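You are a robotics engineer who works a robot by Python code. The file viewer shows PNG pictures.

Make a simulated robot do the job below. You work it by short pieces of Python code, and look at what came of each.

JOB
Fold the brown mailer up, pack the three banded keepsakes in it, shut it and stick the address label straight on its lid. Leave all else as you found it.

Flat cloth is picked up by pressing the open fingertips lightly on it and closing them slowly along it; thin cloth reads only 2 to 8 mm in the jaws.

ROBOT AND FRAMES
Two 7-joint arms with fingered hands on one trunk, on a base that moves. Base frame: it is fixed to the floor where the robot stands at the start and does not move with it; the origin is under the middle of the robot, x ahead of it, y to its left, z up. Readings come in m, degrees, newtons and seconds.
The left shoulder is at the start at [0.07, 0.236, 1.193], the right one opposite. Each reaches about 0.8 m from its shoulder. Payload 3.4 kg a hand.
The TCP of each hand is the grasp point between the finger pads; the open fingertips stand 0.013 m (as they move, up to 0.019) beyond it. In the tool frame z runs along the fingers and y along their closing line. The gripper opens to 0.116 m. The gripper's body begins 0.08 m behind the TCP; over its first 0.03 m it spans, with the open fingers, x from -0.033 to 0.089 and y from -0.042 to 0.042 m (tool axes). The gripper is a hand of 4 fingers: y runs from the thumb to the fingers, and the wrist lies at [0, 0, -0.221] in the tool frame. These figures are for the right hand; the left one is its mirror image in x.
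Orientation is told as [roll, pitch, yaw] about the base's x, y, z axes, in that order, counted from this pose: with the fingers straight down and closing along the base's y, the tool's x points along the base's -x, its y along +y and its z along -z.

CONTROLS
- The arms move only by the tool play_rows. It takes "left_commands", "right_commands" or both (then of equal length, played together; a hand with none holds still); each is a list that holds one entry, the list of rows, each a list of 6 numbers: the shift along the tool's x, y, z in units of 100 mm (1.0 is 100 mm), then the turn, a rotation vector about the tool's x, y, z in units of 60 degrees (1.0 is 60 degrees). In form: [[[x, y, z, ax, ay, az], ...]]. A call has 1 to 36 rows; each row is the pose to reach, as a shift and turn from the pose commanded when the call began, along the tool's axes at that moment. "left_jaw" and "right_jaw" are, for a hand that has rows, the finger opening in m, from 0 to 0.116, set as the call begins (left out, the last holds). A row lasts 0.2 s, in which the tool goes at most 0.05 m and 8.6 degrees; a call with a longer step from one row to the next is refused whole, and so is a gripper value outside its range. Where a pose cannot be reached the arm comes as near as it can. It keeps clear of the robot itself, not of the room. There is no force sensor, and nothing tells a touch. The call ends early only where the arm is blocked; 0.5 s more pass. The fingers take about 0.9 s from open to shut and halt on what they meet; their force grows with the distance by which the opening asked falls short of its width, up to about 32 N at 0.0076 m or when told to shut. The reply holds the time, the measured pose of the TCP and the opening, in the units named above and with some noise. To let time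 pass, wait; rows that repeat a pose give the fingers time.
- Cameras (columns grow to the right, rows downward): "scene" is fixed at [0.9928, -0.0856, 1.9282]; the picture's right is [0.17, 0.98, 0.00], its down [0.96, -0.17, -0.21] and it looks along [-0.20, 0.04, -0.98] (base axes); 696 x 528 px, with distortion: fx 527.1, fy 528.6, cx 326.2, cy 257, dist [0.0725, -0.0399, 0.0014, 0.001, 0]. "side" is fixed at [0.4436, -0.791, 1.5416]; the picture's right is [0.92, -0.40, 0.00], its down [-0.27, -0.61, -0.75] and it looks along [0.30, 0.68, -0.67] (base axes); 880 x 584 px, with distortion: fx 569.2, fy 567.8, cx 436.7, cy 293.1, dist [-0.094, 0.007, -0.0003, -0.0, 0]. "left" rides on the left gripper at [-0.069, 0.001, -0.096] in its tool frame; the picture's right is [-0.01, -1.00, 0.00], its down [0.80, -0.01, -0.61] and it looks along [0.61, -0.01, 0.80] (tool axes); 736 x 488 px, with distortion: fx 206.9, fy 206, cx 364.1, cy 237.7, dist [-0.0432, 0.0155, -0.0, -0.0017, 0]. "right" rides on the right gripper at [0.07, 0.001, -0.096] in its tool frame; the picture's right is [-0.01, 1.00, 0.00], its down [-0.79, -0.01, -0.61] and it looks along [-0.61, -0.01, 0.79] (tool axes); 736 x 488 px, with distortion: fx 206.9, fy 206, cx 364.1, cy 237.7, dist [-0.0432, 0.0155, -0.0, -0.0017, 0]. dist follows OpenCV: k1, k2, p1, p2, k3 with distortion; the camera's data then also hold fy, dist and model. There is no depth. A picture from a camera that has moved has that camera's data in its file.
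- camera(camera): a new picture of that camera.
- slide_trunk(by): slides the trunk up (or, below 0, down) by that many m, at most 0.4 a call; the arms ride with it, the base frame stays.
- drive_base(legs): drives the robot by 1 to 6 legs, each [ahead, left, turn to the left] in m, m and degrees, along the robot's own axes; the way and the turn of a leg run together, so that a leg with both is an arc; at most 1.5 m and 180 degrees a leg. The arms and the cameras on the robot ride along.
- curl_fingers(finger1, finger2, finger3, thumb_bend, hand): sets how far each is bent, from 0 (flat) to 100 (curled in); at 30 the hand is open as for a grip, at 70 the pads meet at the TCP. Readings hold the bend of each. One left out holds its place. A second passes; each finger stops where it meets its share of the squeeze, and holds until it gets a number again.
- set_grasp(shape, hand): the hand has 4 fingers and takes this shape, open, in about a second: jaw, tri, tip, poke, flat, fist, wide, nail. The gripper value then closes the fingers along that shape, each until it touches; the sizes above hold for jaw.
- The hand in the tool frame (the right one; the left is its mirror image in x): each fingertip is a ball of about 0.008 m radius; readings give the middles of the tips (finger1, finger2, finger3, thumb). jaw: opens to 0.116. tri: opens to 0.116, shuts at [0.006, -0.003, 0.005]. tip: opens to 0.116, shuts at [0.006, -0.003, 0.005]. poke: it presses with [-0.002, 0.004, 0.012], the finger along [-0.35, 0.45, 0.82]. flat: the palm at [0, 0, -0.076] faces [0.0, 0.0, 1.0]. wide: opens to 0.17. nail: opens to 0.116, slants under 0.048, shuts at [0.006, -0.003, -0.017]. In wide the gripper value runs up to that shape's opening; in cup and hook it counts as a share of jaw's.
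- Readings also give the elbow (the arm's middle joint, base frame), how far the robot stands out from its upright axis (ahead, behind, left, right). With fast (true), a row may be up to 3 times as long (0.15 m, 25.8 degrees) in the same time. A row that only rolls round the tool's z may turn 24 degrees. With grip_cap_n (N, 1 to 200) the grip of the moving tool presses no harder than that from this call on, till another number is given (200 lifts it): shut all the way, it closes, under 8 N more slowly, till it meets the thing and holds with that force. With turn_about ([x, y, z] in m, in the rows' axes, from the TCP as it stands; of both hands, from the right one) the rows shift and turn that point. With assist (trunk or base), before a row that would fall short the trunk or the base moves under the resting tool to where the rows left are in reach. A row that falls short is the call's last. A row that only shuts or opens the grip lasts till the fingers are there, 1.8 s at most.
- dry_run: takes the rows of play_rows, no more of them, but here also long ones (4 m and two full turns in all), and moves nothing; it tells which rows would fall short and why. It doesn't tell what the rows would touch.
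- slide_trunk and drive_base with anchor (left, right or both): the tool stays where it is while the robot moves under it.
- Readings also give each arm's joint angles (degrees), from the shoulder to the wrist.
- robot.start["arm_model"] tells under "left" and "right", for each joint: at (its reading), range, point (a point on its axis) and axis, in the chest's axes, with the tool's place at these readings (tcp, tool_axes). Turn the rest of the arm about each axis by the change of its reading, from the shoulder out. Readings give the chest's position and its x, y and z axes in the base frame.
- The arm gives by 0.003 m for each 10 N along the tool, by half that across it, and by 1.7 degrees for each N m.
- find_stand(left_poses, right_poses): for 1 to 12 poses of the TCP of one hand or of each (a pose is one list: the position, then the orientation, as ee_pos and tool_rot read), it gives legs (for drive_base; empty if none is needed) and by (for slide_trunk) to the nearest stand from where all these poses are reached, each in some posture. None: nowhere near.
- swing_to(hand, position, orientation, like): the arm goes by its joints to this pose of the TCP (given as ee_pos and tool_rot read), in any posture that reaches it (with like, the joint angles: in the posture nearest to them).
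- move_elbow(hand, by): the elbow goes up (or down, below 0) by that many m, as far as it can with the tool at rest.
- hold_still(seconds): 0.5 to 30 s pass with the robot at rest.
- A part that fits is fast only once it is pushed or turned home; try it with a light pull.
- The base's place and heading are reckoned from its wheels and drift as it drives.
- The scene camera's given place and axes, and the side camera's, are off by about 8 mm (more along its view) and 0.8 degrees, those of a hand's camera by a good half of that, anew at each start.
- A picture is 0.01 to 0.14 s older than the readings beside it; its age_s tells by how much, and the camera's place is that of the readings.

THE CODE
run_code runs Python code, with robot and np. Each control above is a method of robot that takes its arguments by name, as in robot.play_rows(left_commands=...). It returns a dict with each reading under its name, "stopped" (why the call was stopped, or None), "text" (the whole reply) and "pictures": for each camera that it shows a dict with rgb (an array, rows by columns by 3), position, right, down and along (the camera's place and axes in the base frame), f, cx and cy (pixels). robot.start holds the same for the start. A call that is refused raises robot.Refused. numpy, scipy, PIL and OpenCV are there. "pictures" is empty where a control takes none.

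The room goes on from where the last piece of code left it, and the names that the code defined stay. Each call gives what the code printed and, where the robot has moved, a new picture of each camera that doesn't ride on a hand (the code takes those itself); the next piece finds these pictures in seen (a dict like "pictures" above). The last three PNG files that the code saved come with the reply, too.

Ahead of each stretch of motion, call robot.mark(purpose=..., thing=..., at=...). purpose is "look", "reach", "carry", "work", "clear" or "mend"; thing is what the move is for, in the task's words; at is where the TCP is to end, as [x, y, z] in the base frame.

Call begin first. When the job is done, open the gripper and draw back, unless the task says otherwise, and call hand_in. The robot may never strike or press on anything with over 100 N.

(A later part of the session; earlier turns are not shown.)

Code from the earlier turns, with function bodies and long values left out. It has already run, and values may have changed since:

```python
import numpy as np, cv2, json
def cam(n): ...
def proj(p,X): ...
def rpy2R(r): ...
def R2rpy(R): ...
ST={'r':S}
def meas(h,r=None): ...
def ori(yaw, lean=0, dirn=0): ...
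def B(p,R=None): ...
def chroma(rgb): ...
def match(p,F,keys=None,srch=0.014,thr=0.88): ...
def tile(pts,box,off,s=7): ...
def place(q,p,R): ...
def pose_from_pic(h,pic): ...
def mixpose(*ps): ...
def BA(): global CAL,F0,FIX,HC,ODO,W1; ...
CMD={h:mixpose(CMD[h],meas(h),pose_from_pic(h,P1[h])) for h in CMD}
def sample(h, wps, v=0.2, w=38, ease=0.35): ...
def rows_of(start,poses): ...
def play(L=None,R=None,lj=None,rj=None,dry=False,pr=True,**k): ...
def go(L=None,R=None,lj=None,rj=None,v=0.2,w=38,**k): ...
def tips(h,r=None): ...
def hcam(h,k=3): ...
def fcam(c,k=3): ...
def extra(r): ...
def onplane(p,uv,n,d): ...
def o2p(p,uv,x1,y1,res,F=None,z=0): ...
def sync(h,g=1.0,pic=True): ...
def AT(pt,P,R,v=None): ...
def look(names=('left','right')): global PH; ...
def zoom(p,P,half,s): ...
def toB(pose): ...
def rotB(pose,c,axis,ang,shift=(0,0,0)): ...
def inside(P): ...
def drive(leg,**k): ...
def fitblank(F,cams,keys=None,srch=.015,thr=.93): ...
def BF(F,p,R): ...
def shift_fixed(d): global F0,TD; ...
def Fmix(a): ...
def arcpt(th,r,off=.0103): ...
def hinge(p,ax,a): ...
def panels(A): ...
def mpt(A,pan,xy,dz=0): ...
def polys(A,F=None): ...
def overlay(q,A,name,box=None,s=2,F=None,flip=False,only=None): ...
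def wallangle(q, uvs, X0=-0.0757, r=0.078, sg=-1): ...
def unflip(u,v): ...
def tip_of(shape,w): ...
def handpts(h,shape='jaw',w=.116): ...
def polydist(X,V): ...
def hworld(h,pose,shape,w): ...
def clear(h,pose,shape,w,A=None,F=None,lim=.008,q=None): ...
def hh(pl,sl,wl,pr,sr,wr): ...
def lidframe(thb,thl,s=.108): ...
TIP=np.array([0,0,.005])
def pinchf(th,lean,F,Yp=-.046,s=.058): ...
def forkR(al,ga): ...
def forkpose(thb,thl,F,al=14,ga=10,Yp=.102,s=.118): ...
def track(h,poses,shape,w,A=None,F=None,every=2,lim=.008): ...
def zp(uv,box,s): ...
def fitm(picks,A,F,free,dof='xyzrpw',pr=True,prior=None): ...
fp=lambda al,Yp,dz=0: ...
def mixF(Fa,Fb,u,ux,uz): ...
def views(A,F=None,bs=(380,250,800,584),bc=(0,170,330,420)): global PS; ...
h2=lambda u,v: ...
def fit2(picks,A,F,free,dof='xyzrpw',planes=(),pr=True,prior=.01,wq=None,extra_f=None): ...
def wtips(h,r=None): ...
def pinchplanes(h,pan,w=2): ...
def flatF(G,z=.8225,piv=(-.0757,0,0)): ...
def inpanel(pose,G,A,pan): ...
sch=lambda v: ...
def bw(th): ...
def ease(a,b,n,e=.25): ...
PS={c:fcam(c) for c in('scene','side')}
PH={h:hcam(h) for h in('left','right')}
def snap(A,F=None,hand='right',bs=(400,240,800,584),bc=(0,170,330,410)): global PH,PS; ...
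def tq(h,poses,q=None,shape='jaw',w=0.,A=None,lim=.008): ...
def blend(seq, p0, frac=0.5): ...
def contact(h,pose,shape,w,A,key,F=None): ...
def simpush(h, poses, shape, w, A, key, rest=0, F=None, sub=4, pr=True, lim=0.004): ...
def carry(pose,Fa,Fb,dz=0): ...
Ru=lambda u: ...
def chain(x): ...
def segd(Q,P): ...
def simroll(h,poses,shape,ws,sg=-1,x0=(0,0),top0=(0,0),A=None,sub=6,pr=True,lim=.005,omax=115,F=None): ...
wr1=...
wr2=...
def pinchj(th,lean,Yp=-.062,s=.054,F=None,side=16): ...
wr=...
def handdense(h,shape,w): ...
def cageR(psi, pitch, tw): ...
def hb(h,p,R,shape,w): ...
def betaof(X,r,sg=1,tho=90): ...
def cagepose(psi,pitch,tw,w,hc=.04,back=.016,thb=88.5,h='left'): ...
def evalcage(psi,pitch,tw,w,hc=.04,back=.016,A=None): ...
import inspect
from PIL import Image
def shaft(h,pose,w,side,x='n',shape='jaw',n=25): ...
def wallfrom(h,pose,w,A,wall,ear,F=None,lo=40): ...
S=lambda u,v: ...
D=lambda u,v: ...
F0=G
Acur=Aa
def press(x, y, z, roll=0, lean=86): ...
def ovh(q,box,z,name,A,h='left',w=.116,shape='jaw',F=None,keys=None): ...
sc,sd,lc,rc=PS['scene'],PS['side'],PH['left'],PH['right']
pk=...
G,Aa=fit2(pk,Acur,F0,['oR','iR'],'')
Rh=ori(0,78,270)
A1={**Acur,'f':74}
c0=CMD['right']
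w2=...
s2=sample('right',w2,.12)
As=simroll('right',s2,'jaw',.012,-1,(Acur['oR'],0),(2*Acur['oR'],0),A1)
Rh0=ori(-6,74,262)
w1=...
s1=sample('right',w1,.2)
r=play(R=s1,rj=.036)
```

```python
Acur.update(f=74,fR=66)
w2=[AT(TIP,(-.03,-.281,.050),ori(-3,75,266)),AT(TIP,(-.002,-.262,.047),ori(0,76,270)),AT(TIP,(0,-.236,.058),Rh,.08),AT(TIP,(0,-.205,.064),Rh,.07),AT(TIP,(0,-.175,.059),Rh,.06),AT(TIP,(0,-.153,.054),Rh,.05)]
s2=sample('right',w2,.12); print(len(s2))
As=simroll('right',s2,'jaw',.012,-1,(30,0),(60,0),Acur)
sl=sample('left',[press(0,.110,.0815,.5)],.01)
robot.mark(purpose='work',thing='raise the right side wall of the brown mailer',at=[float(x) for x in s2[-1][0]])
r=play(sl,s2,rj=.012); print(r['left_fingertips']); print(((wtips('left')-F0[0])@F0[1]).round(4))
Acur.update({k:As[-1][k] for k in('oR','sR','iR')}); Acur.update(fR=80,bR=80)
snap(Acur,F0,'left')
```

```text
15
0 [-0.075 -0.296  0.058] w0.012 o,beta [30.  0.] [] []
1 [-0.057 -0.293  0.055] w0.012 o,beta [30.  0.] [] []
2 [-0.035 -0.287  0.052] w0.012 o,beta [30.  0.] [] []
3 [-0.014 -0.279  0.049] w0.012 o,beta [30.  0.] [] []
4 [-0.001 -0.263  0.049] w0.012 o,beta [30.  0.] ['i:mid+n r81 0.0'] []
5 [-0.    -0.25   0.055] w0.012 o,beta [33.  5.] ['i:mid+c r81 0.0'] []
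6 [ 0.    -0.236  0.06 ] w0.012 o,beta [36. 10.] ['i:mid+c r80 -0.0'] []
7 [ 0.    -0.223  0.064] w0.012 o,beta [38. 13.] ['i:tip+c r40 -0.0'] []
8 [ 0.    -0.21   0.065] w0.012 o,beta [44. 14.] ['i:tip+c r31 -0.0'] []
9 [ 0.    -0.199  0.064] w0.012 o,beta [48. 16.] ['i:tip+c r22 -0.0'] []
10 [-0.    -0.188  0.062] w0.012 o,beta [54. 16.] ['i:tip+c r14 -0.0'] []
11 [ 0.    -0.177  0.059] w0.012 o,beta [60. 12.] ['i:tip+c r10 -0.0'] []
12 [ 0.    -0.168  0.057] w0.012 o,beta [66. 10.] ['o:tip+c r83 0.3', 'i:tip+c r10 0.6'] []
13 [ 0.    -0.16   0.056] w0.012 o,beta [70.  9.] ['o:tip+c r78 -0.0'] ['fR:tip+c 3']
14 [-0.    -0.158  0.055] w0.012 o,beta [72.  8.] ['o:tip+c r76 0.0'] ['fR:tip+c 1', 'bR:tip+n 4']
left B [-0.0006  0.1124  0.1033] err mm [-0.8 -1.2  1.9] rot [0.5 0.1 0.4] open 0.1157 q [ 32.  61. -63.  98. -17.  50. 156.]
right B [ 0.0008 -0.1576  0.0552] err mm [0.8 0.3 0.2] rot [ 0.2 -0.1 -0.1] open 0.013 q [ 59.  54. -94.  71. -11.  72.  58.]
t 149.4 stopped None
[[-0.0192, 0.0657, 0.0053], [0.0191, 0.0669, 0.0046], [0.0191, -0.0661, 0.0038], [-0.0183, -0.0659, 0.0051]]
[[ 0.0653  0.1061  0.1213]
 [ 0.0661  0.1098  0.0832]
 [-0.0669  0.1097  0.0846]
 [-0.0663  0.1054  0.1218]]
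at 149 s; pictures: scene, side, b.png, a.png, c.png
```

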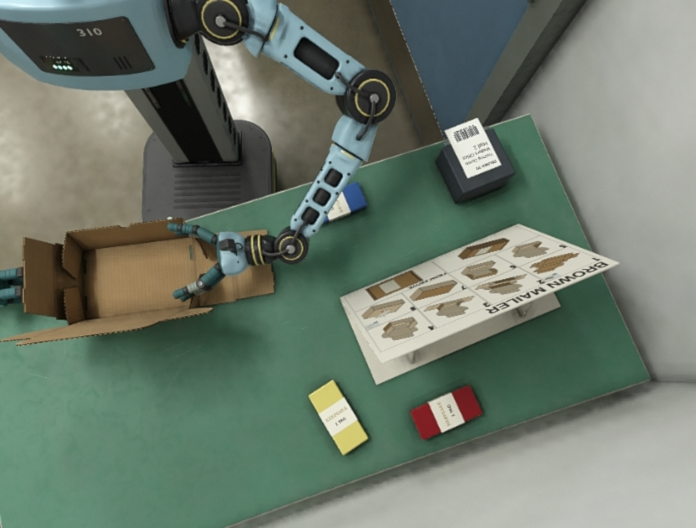

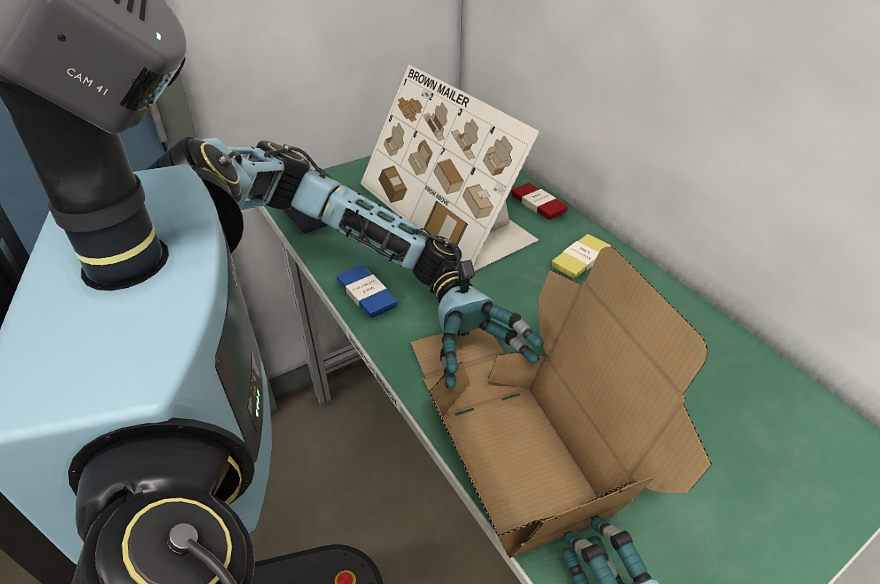

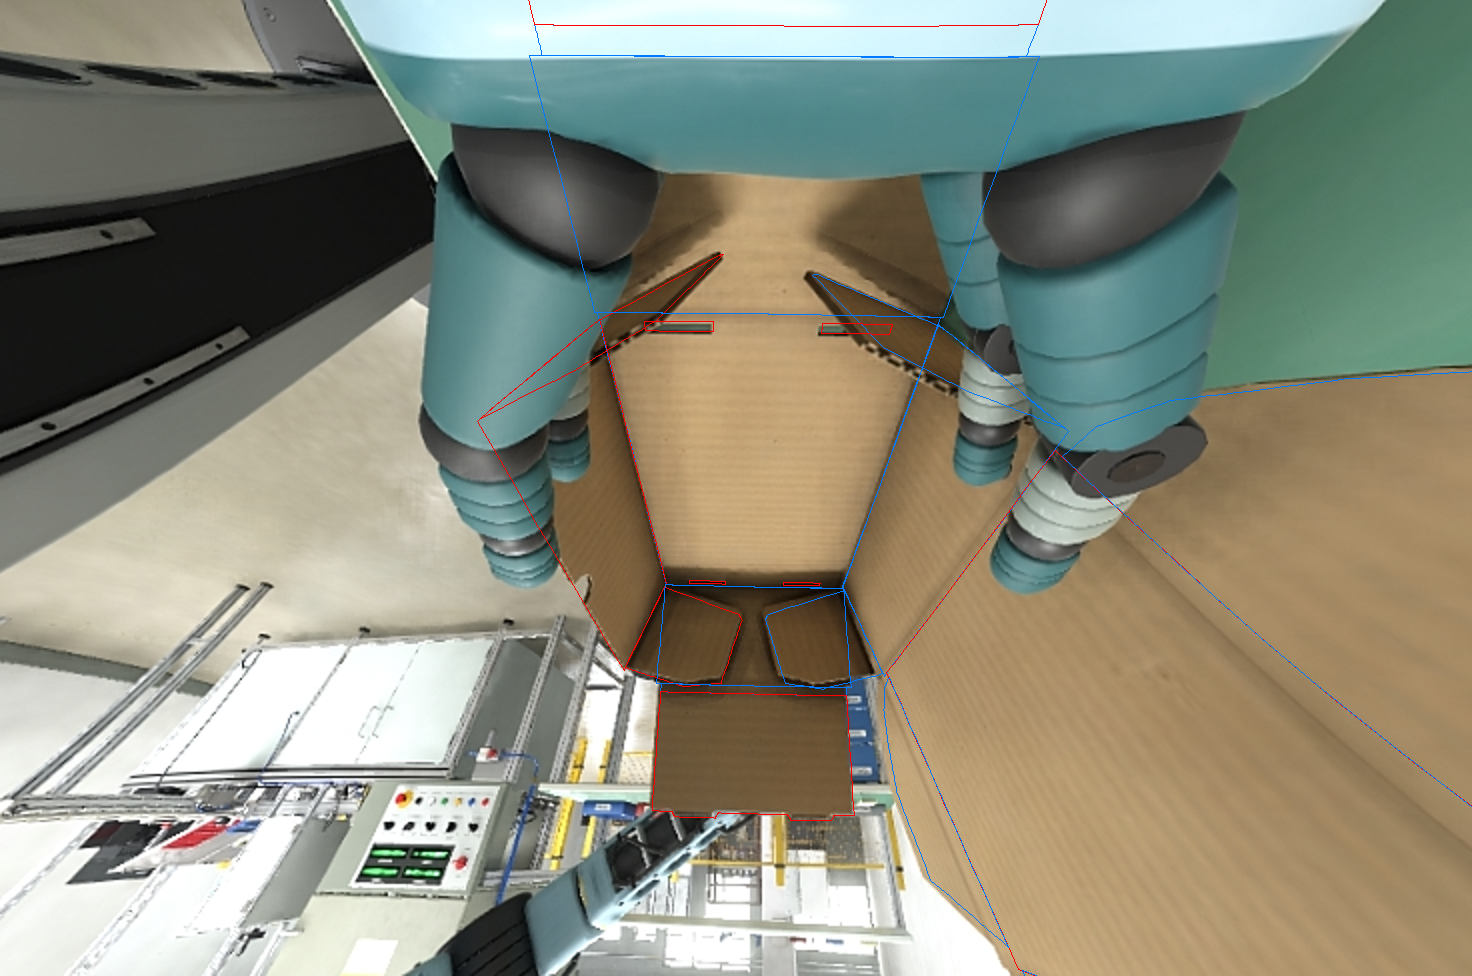

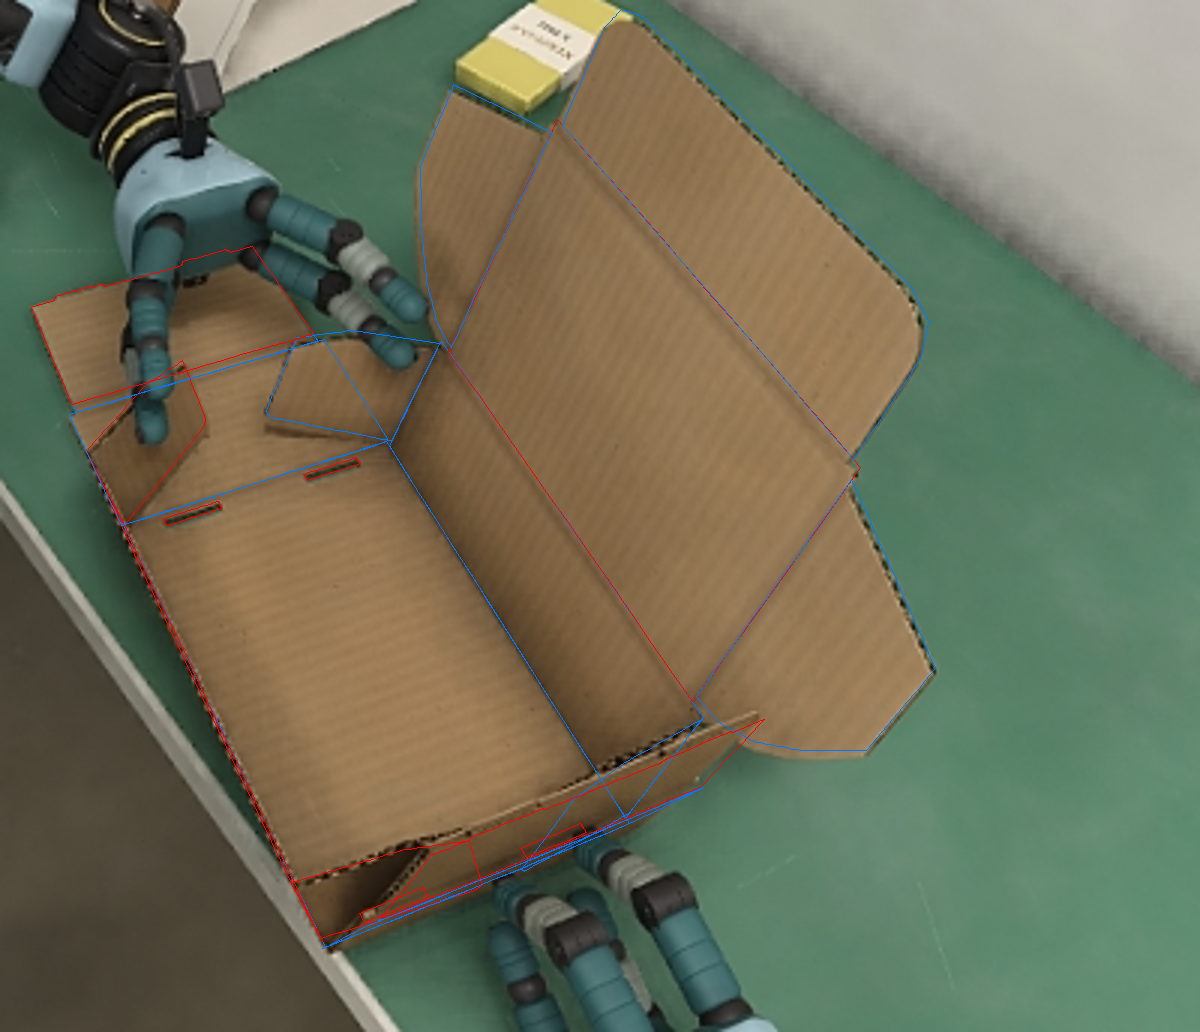

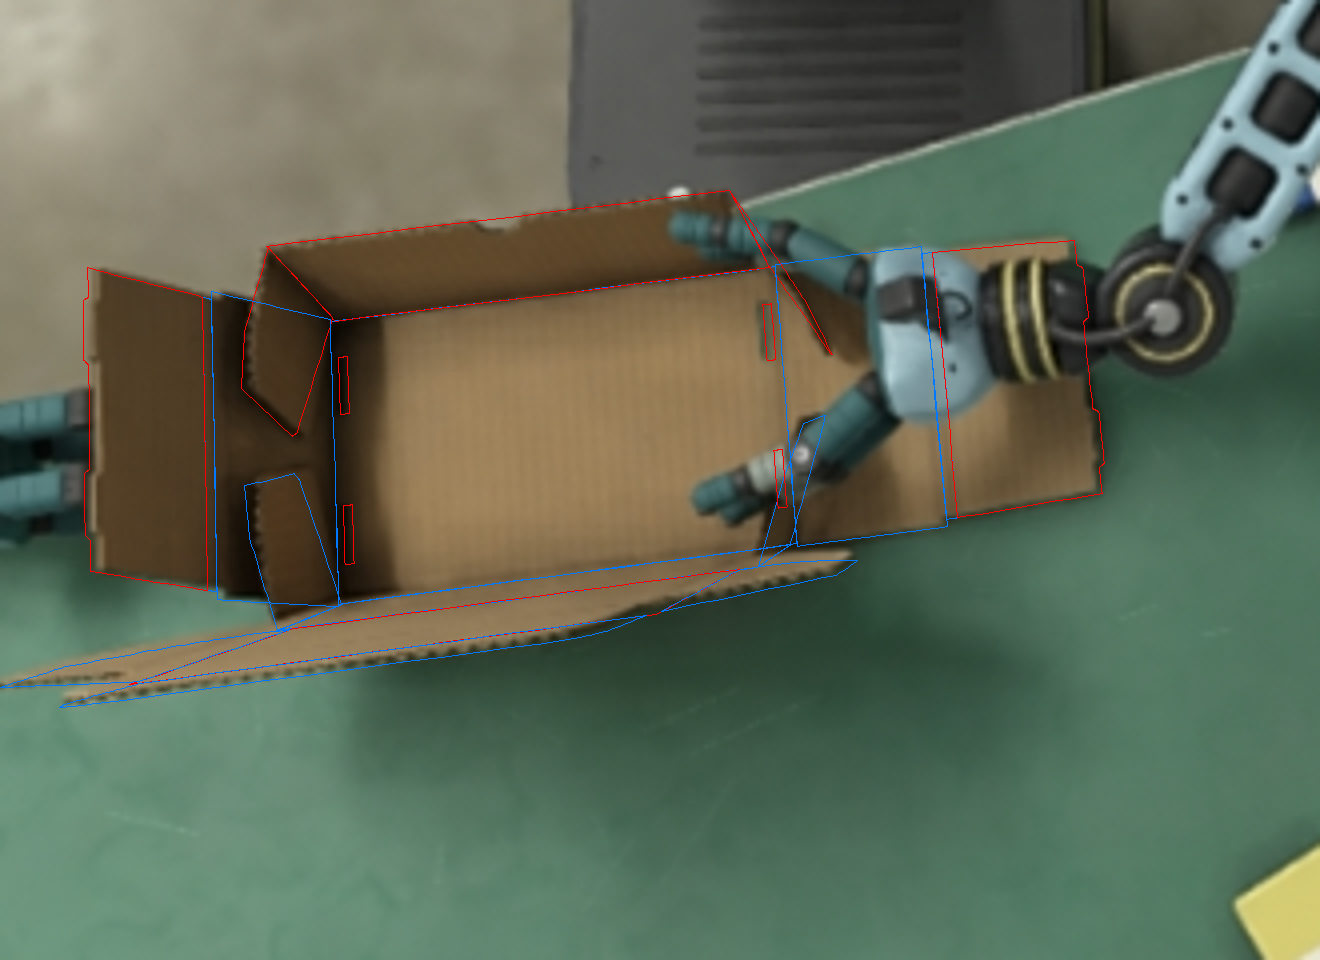

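```python
robot.mark(purpose='work',thing='stand the front and back walls of the brown mailer upright',at=[float(x) for x in press(0,.104,.077)[0]])
r=play([press(.0005,.108,.0790,.1),press(.0005,.1065,.0783,.1)],lj=.088); print(r['left_fingertips']); print(((wtips('left')-F0[0])@F0[1]).round(4))
Acur.update(f=82,b=83,fR=83,bR=84,fL=66,bL=72)
snap(Acur,F0,'left')
```

```text
left B [0.0007 0.1102 0.1015] err mm [0.2 0.  3.8] rot [-0.   0.1  0.4] open 0.0824 q [ 32.  60. -63.  97. -17.  50. 155.]
right B [-0.0002 -0.1562  0.0537] err mm [-0.2  1.7 -1.3] rot [-0.   0.   0.2] open 0.0127 q [ 59.  54. -94.  71. -11.  71.  58.]
t 150.5 stopped None
[[-0.0197, 0.0434, 0.0065], [0.0188, 0.0445, 0.0058], [0.019, -0.0449, 0.0061], [-0.0176, -0.0486, 0.0059]]
[[ 0.0442  0.1026  0.1206]
 [ 0.0452  0.106   0.0822]
 [-0.0442  0.1051  0.0822]
 [-0.0478  0.1027  0.1188]]
at 151 s; pictures: scene, side, b.png, a.png, c.png
```

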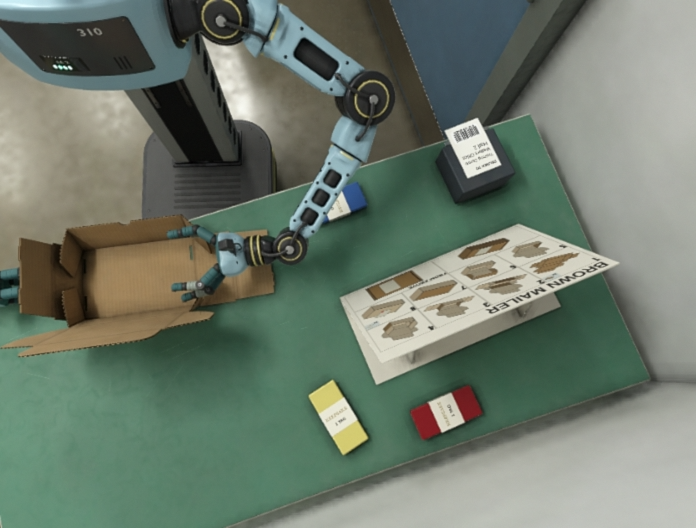

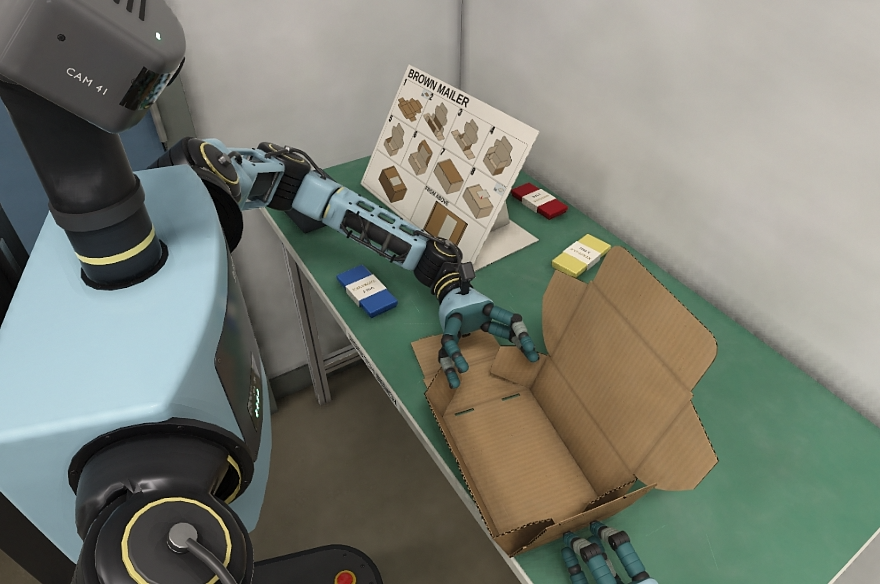

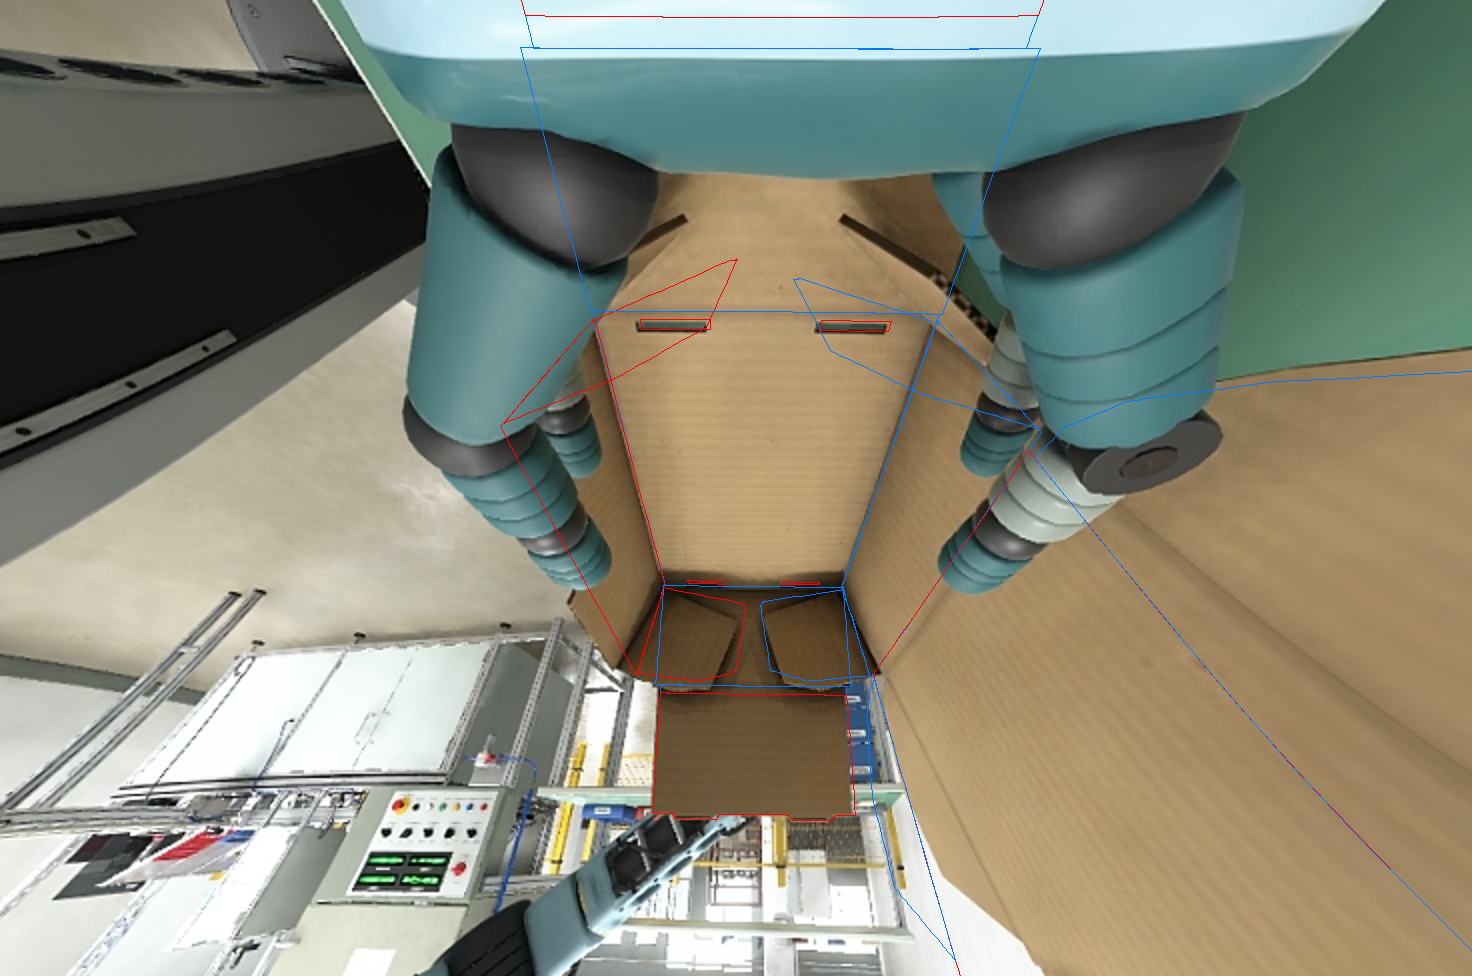

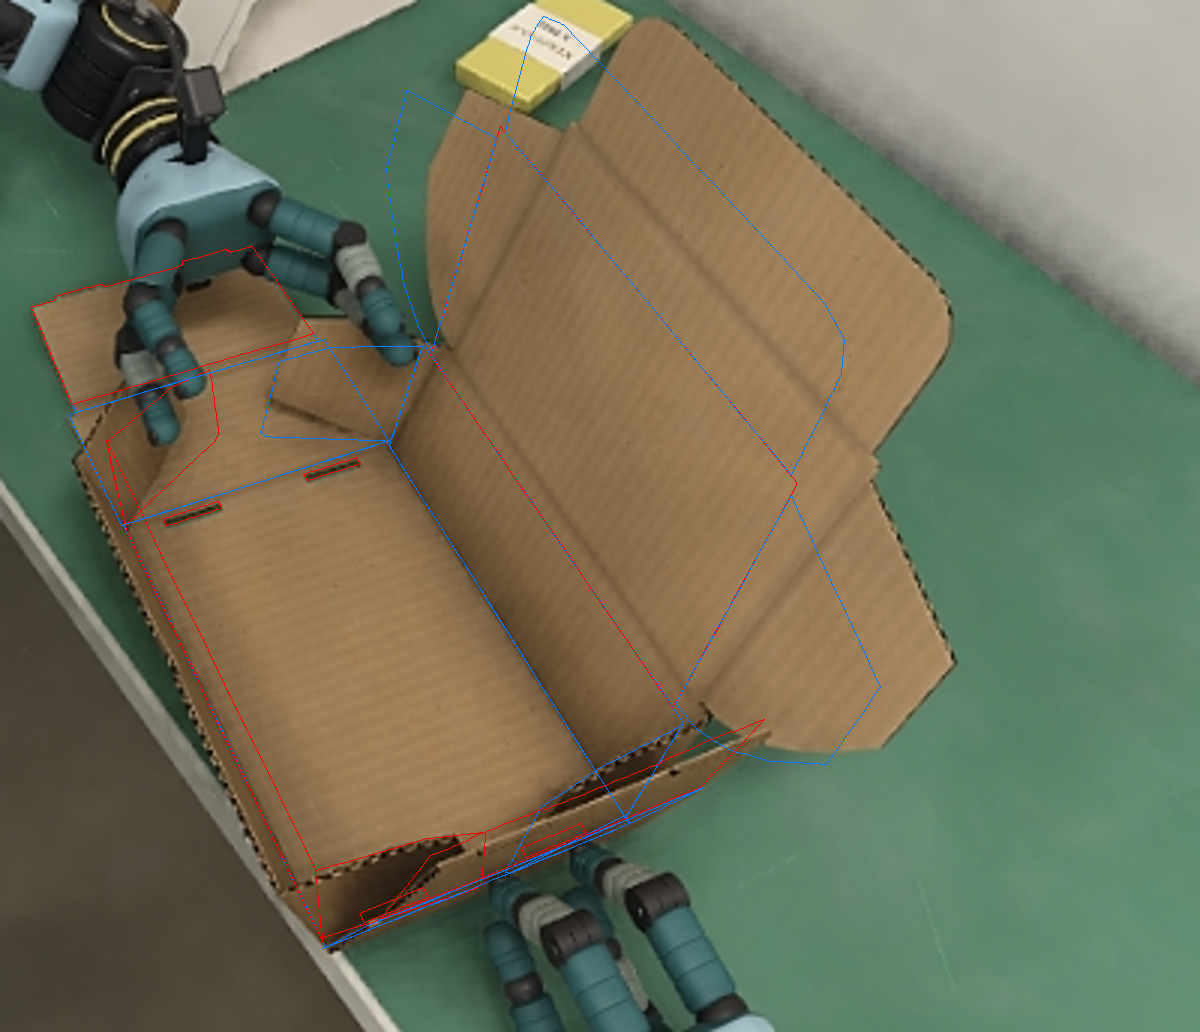

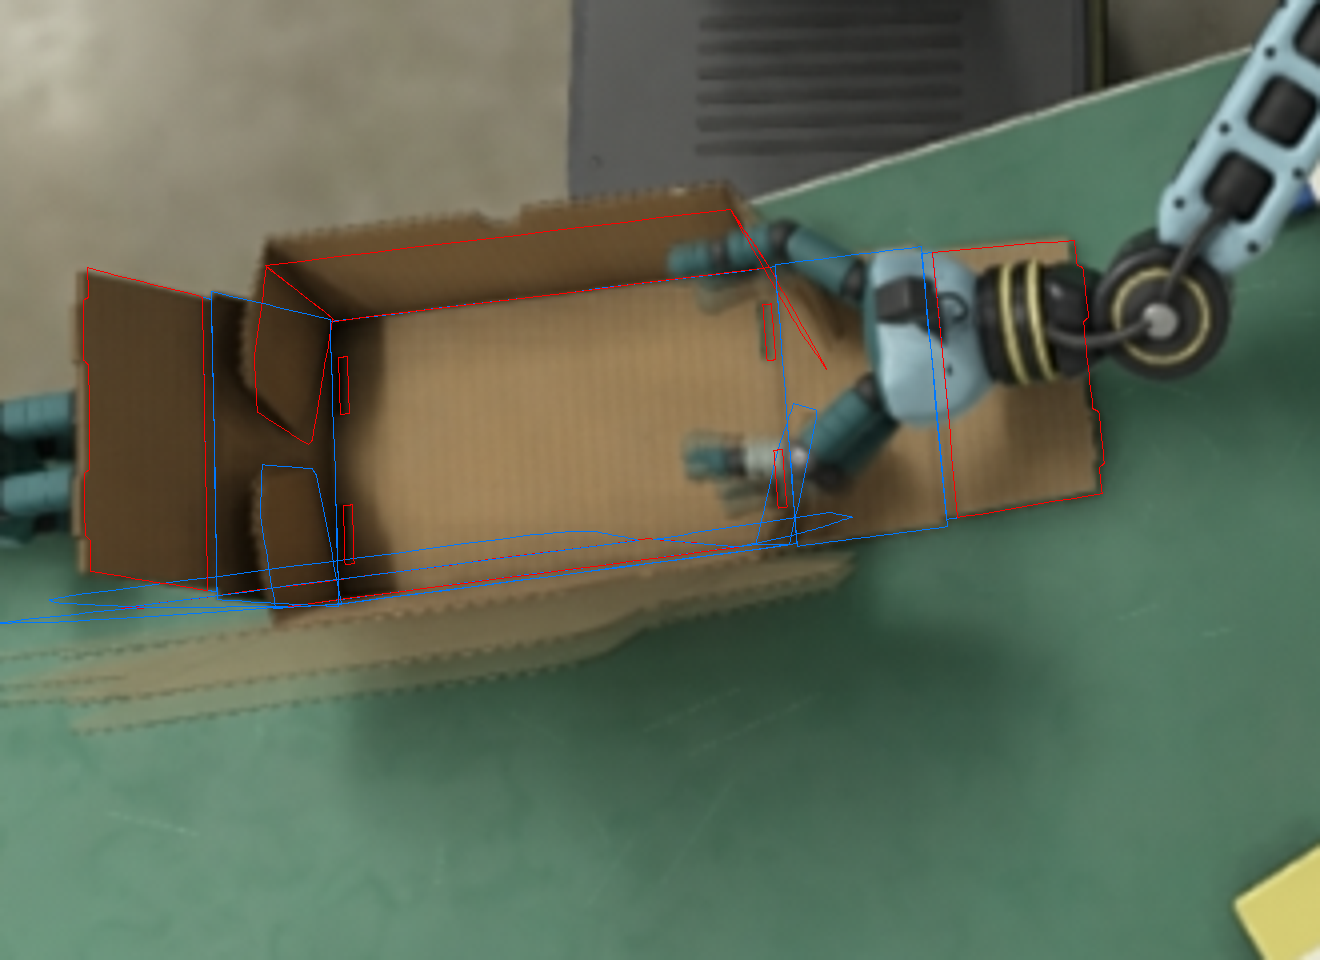

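```python
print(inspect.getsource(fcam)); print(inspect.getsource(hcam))
for i in range(4):
    r=robot.camera(camera='left'); print(r['t'],r['left_opening'],r['left_bend'],r['left_fingertips'],r['left_ee_pos'])
ST['r']=r
print(((wtips('left')-F0[0])@F0[1]).round(4))
Acur.update(f=69,b=73,fL=45,bL=50,fR=78,bR=80)
snap(Acur,F0,'left')
```

```text
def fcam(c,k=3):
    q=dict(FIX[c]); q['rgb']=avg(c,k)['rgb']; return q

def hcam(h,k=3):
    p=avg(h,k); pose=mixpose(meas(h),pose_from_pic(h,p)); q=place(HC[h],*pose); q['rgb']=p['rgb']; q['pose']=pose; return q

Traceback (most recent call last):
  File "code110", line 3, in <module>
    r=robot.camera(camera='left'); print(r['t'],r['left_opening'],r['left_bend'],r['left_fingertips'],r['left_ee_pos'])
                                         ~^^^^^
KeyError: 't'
at 151 s; pictures: none, as the robot has not moved
```

```python
print({k:v for k,v in r.items() if k!='pictures'})
Acur.update(f=69,b=73,fL=45,bL=50,fR=78,bR=80)
ims=[Image.fromarray(cam('scene')['rgb']).crop((0,190,300,380)).resize((750,475),Image.BICUBIC) for i in range(4)]
snap(Acur,F0,'left')
sh=Image.new('RGB',(1500,950))
for i,im in enumerate(ims): sh.paste(im,(750*(i%2),475*(i//2)))
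sh.save('c.png')
```

```text
{'stopped': None, 'text': 'taken', 'taken': ''}
at 151 s; pictures: b.png, a.png, c.png
```

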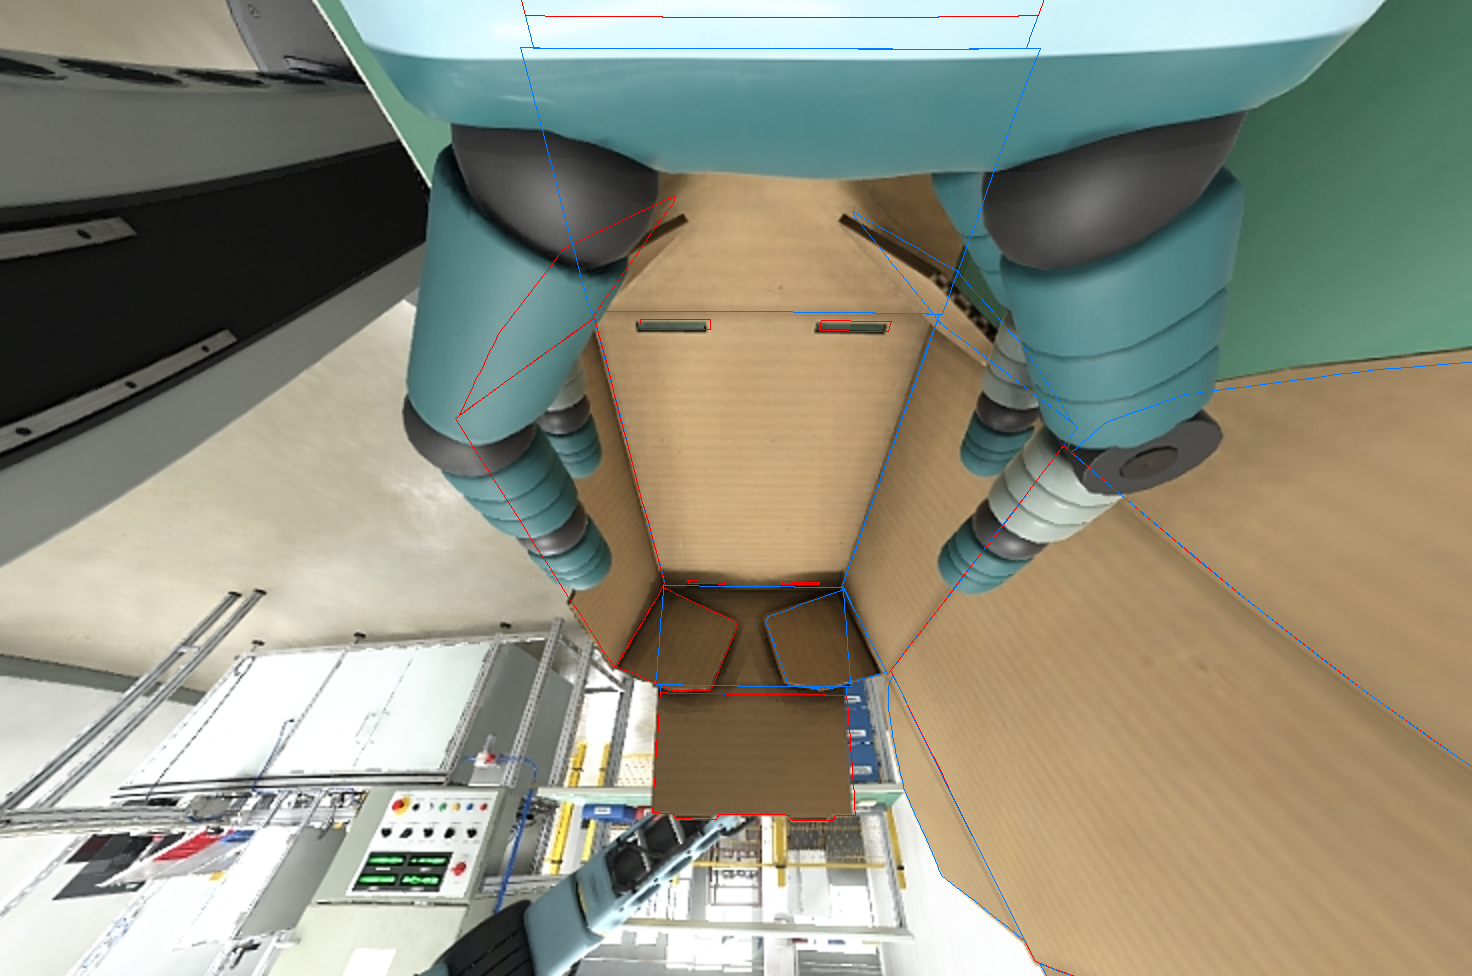

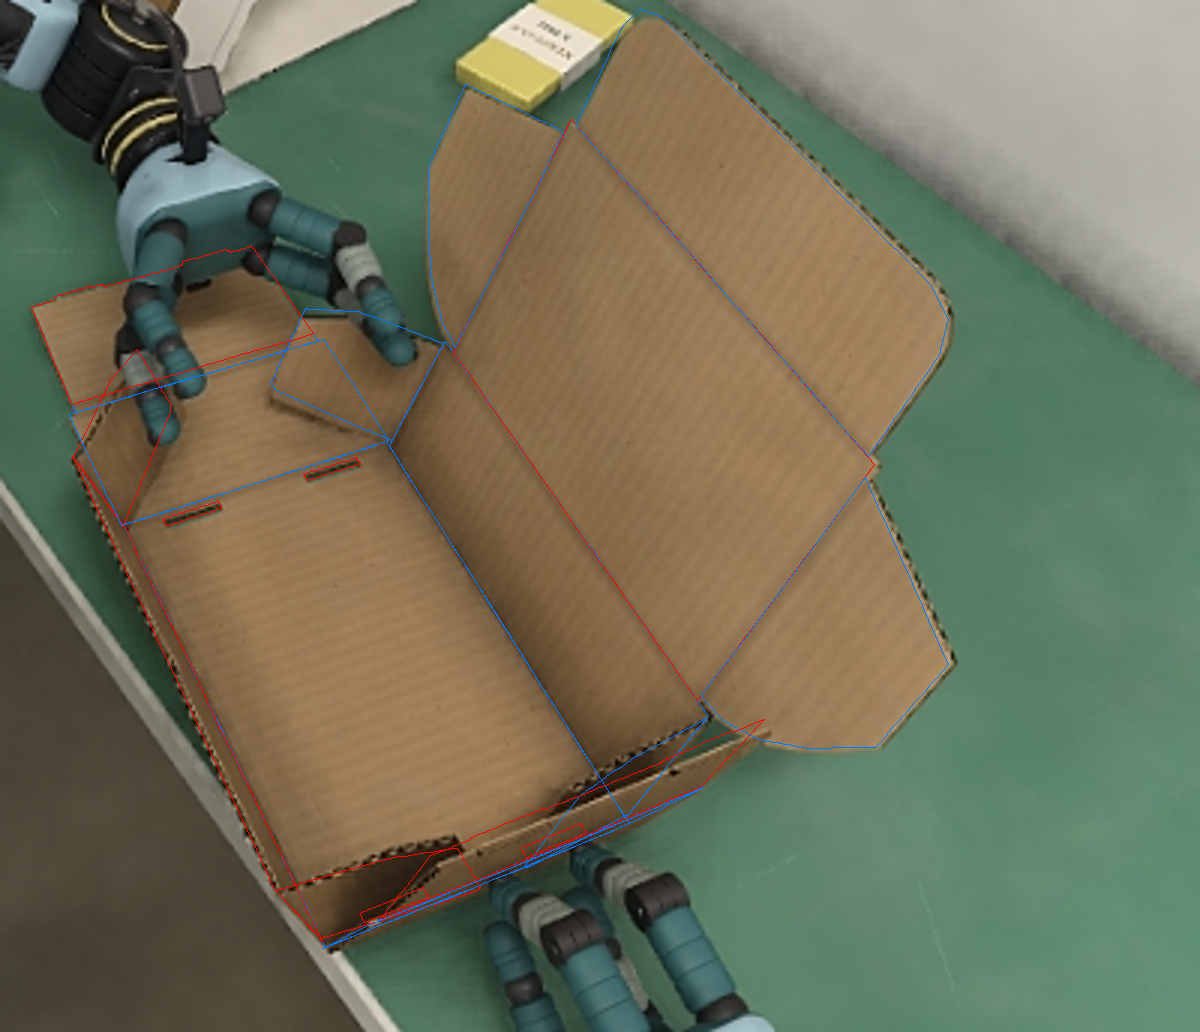

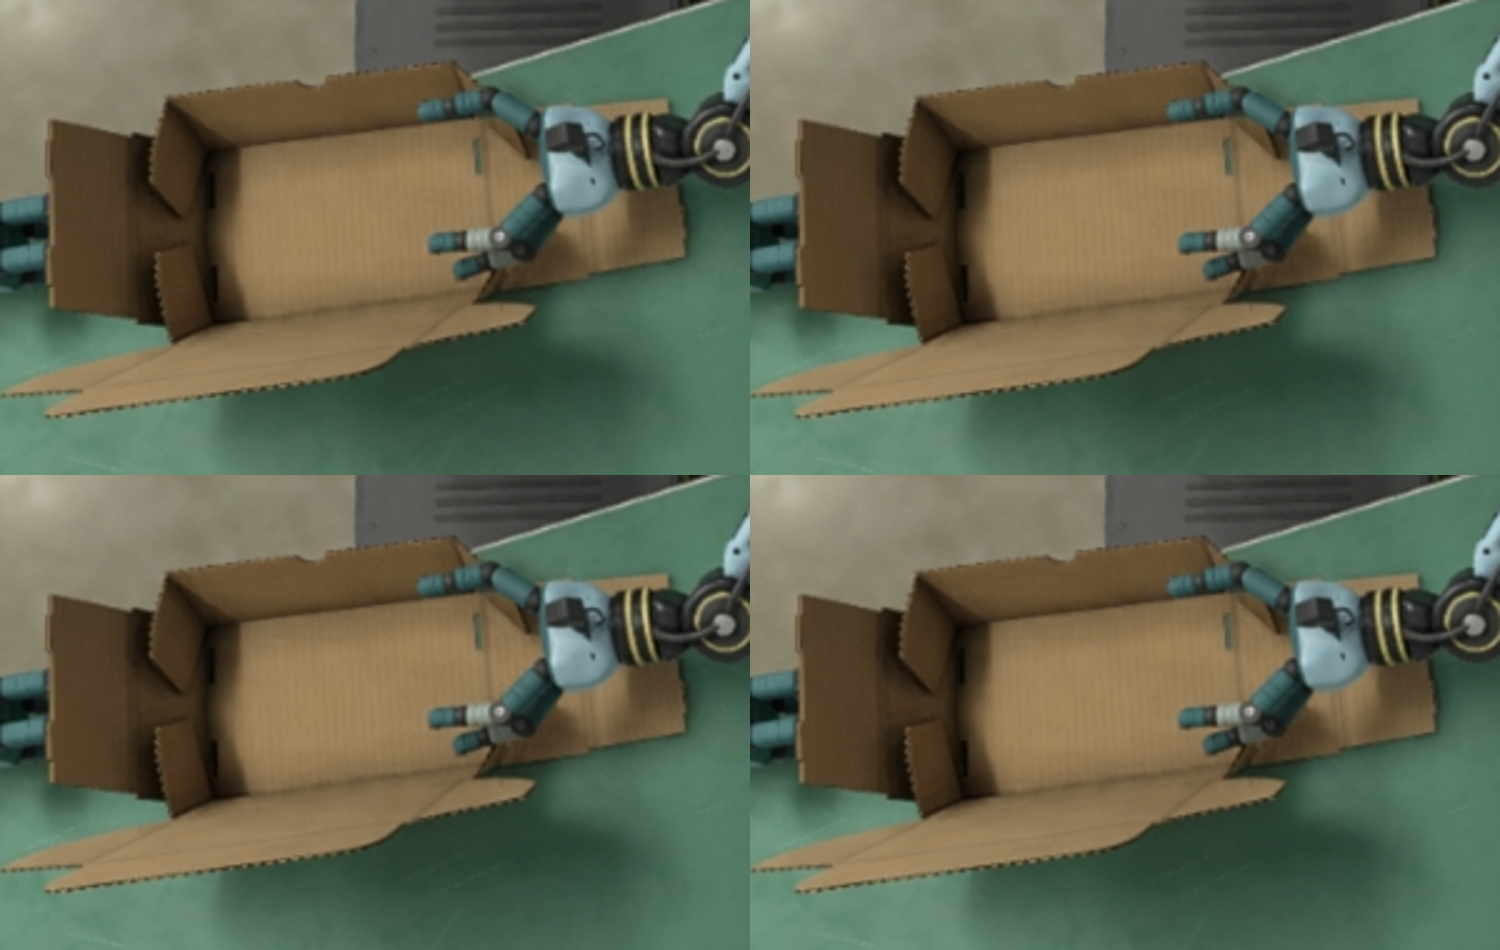

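```python
sc,sd,lc,rc=PS['scene'],PS['side'],PH['left'],PH['right']
S2=lambda u,v:np.array([(u+.5)/2.5-.5,(v+.5)/2.5-.5+190])
pk=[(lc,unflip(843,218),'bL',(.081,.185),-.00125),(lc,unflip(937,277),'bL',(.134,.1865),-.00125),(lc,unflip(686,218),'fL',(-.081,.185),-.00125),
(sd,D(303,317),'bL',(.134,.1865)),(sd,D(272,401),'bL',(.081,.185)),(sd,D(75,460),'f',(-.1535,.115)),(sd,D(711,714),'b',(.1535,-.115)),(sd,D(577,124),'lid',(.302,.107)),(sd,D(878,463),'lid',(.302,-.107)),
(sd,D(193,513),'base',(-.04,.112)),(sd,D(333,468),'base',(.04,.112)),(lc,unflip(672,326),'base',(-.04,.112)),(lc,unflip(851,328),'base',(.04,.112)),
(sc,S2(168,98),'f',(-.1535,-.115)),(sc,S2(454,62),'f',(-.1535,.115)),(sc,S2(479,157),'base',(-.04,.112)),(sc,S2(51,120),'iR',(-.07,-.28)),(sc,S2(52,307),'iR',(.07,-.28)),(lc,unflip(653,813),'iR',(-.07,-.28)),(lc,unflip(851,814),'iR',(.07,-.28)),(sc,S2(133,134),'oR',(-.077,-.197)),(sc,S2(137,323),'oR',(.077,-.197))]
G,Aa=fit2(pk,Acur,F0,['f','b','lid','fL','bL','oR','iR'],'xyzrpw')
G,Aa=fit2(pk,Acur,F0,['f','b','lid','fL','bL','oR','iR'],'xyw')
overlay(lc,Aa,'b.png',(200,220,520,420),4.5,F=G,flip=True)
P,R=meas('left'); print(toB((P,R))[0],toB(CMD['left'])[0])
for y in(.052,.058,.062,.066,.07):
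    print(y,[np.round((np.array([735.5,487.5])-proj(lc,(P+R@np.array([.019,s*y,.005]))[None])[0])*2-.5) for s in(-1,1)])
ovh(sd,(420,290,580,410),8,'a.png',Aa,keys=['bL','fL'],F=G)
```

```text
pose [ 0.7334 -0.449   0.8219] [-0.11 -0.06 -2.72] {'f': 69.9, 'b': 72.5, 'lid': 0.8, 'fL': 51.1, 'bL': 52.7, 'oR': 73.8, 'iR': -1.3} res [1.8 0.3 0.3 0.8 3.2 0.8 1.1 1.4 0.9 1.3 1.4 0.7 0.7 1.  0.1 0.3 1.  0.1 0.6 1.6 1.  0.4] []
pose [ 0.7333 -0.4487  0.8225] [ 0.    0.   -2.73] {'f': 69.9, 'b': 72.8, 'lid': 0.5, 'fL': 51.2, 'bL': 52.6, 'oR': 73.8, 'iR': -1.3} res [1.7 0.2 0.2 0.9 3.5 1.1 1.2 1.6 0.9 1.  1.1 0.5 0.7 1.  0.1 0.4 1.  0.1 0.3 1.8 1.1 0.4] []
[0.0007 0.1102 0.1015] [0.0005 0.1102 0.0977]
0.052 [array([612., 459.]), array([935., 459.])]
0.058 [array([593., 459.]), array([954., 460.])]
0.062 [array([581., 459.]), array([966., 460.])]
0.066 [array([569., 459.]), array([978., 460.])]
0.07 [array([557., 459.]), array([991., 460.])]
at 151 s; pictures: b.png, a.png
```

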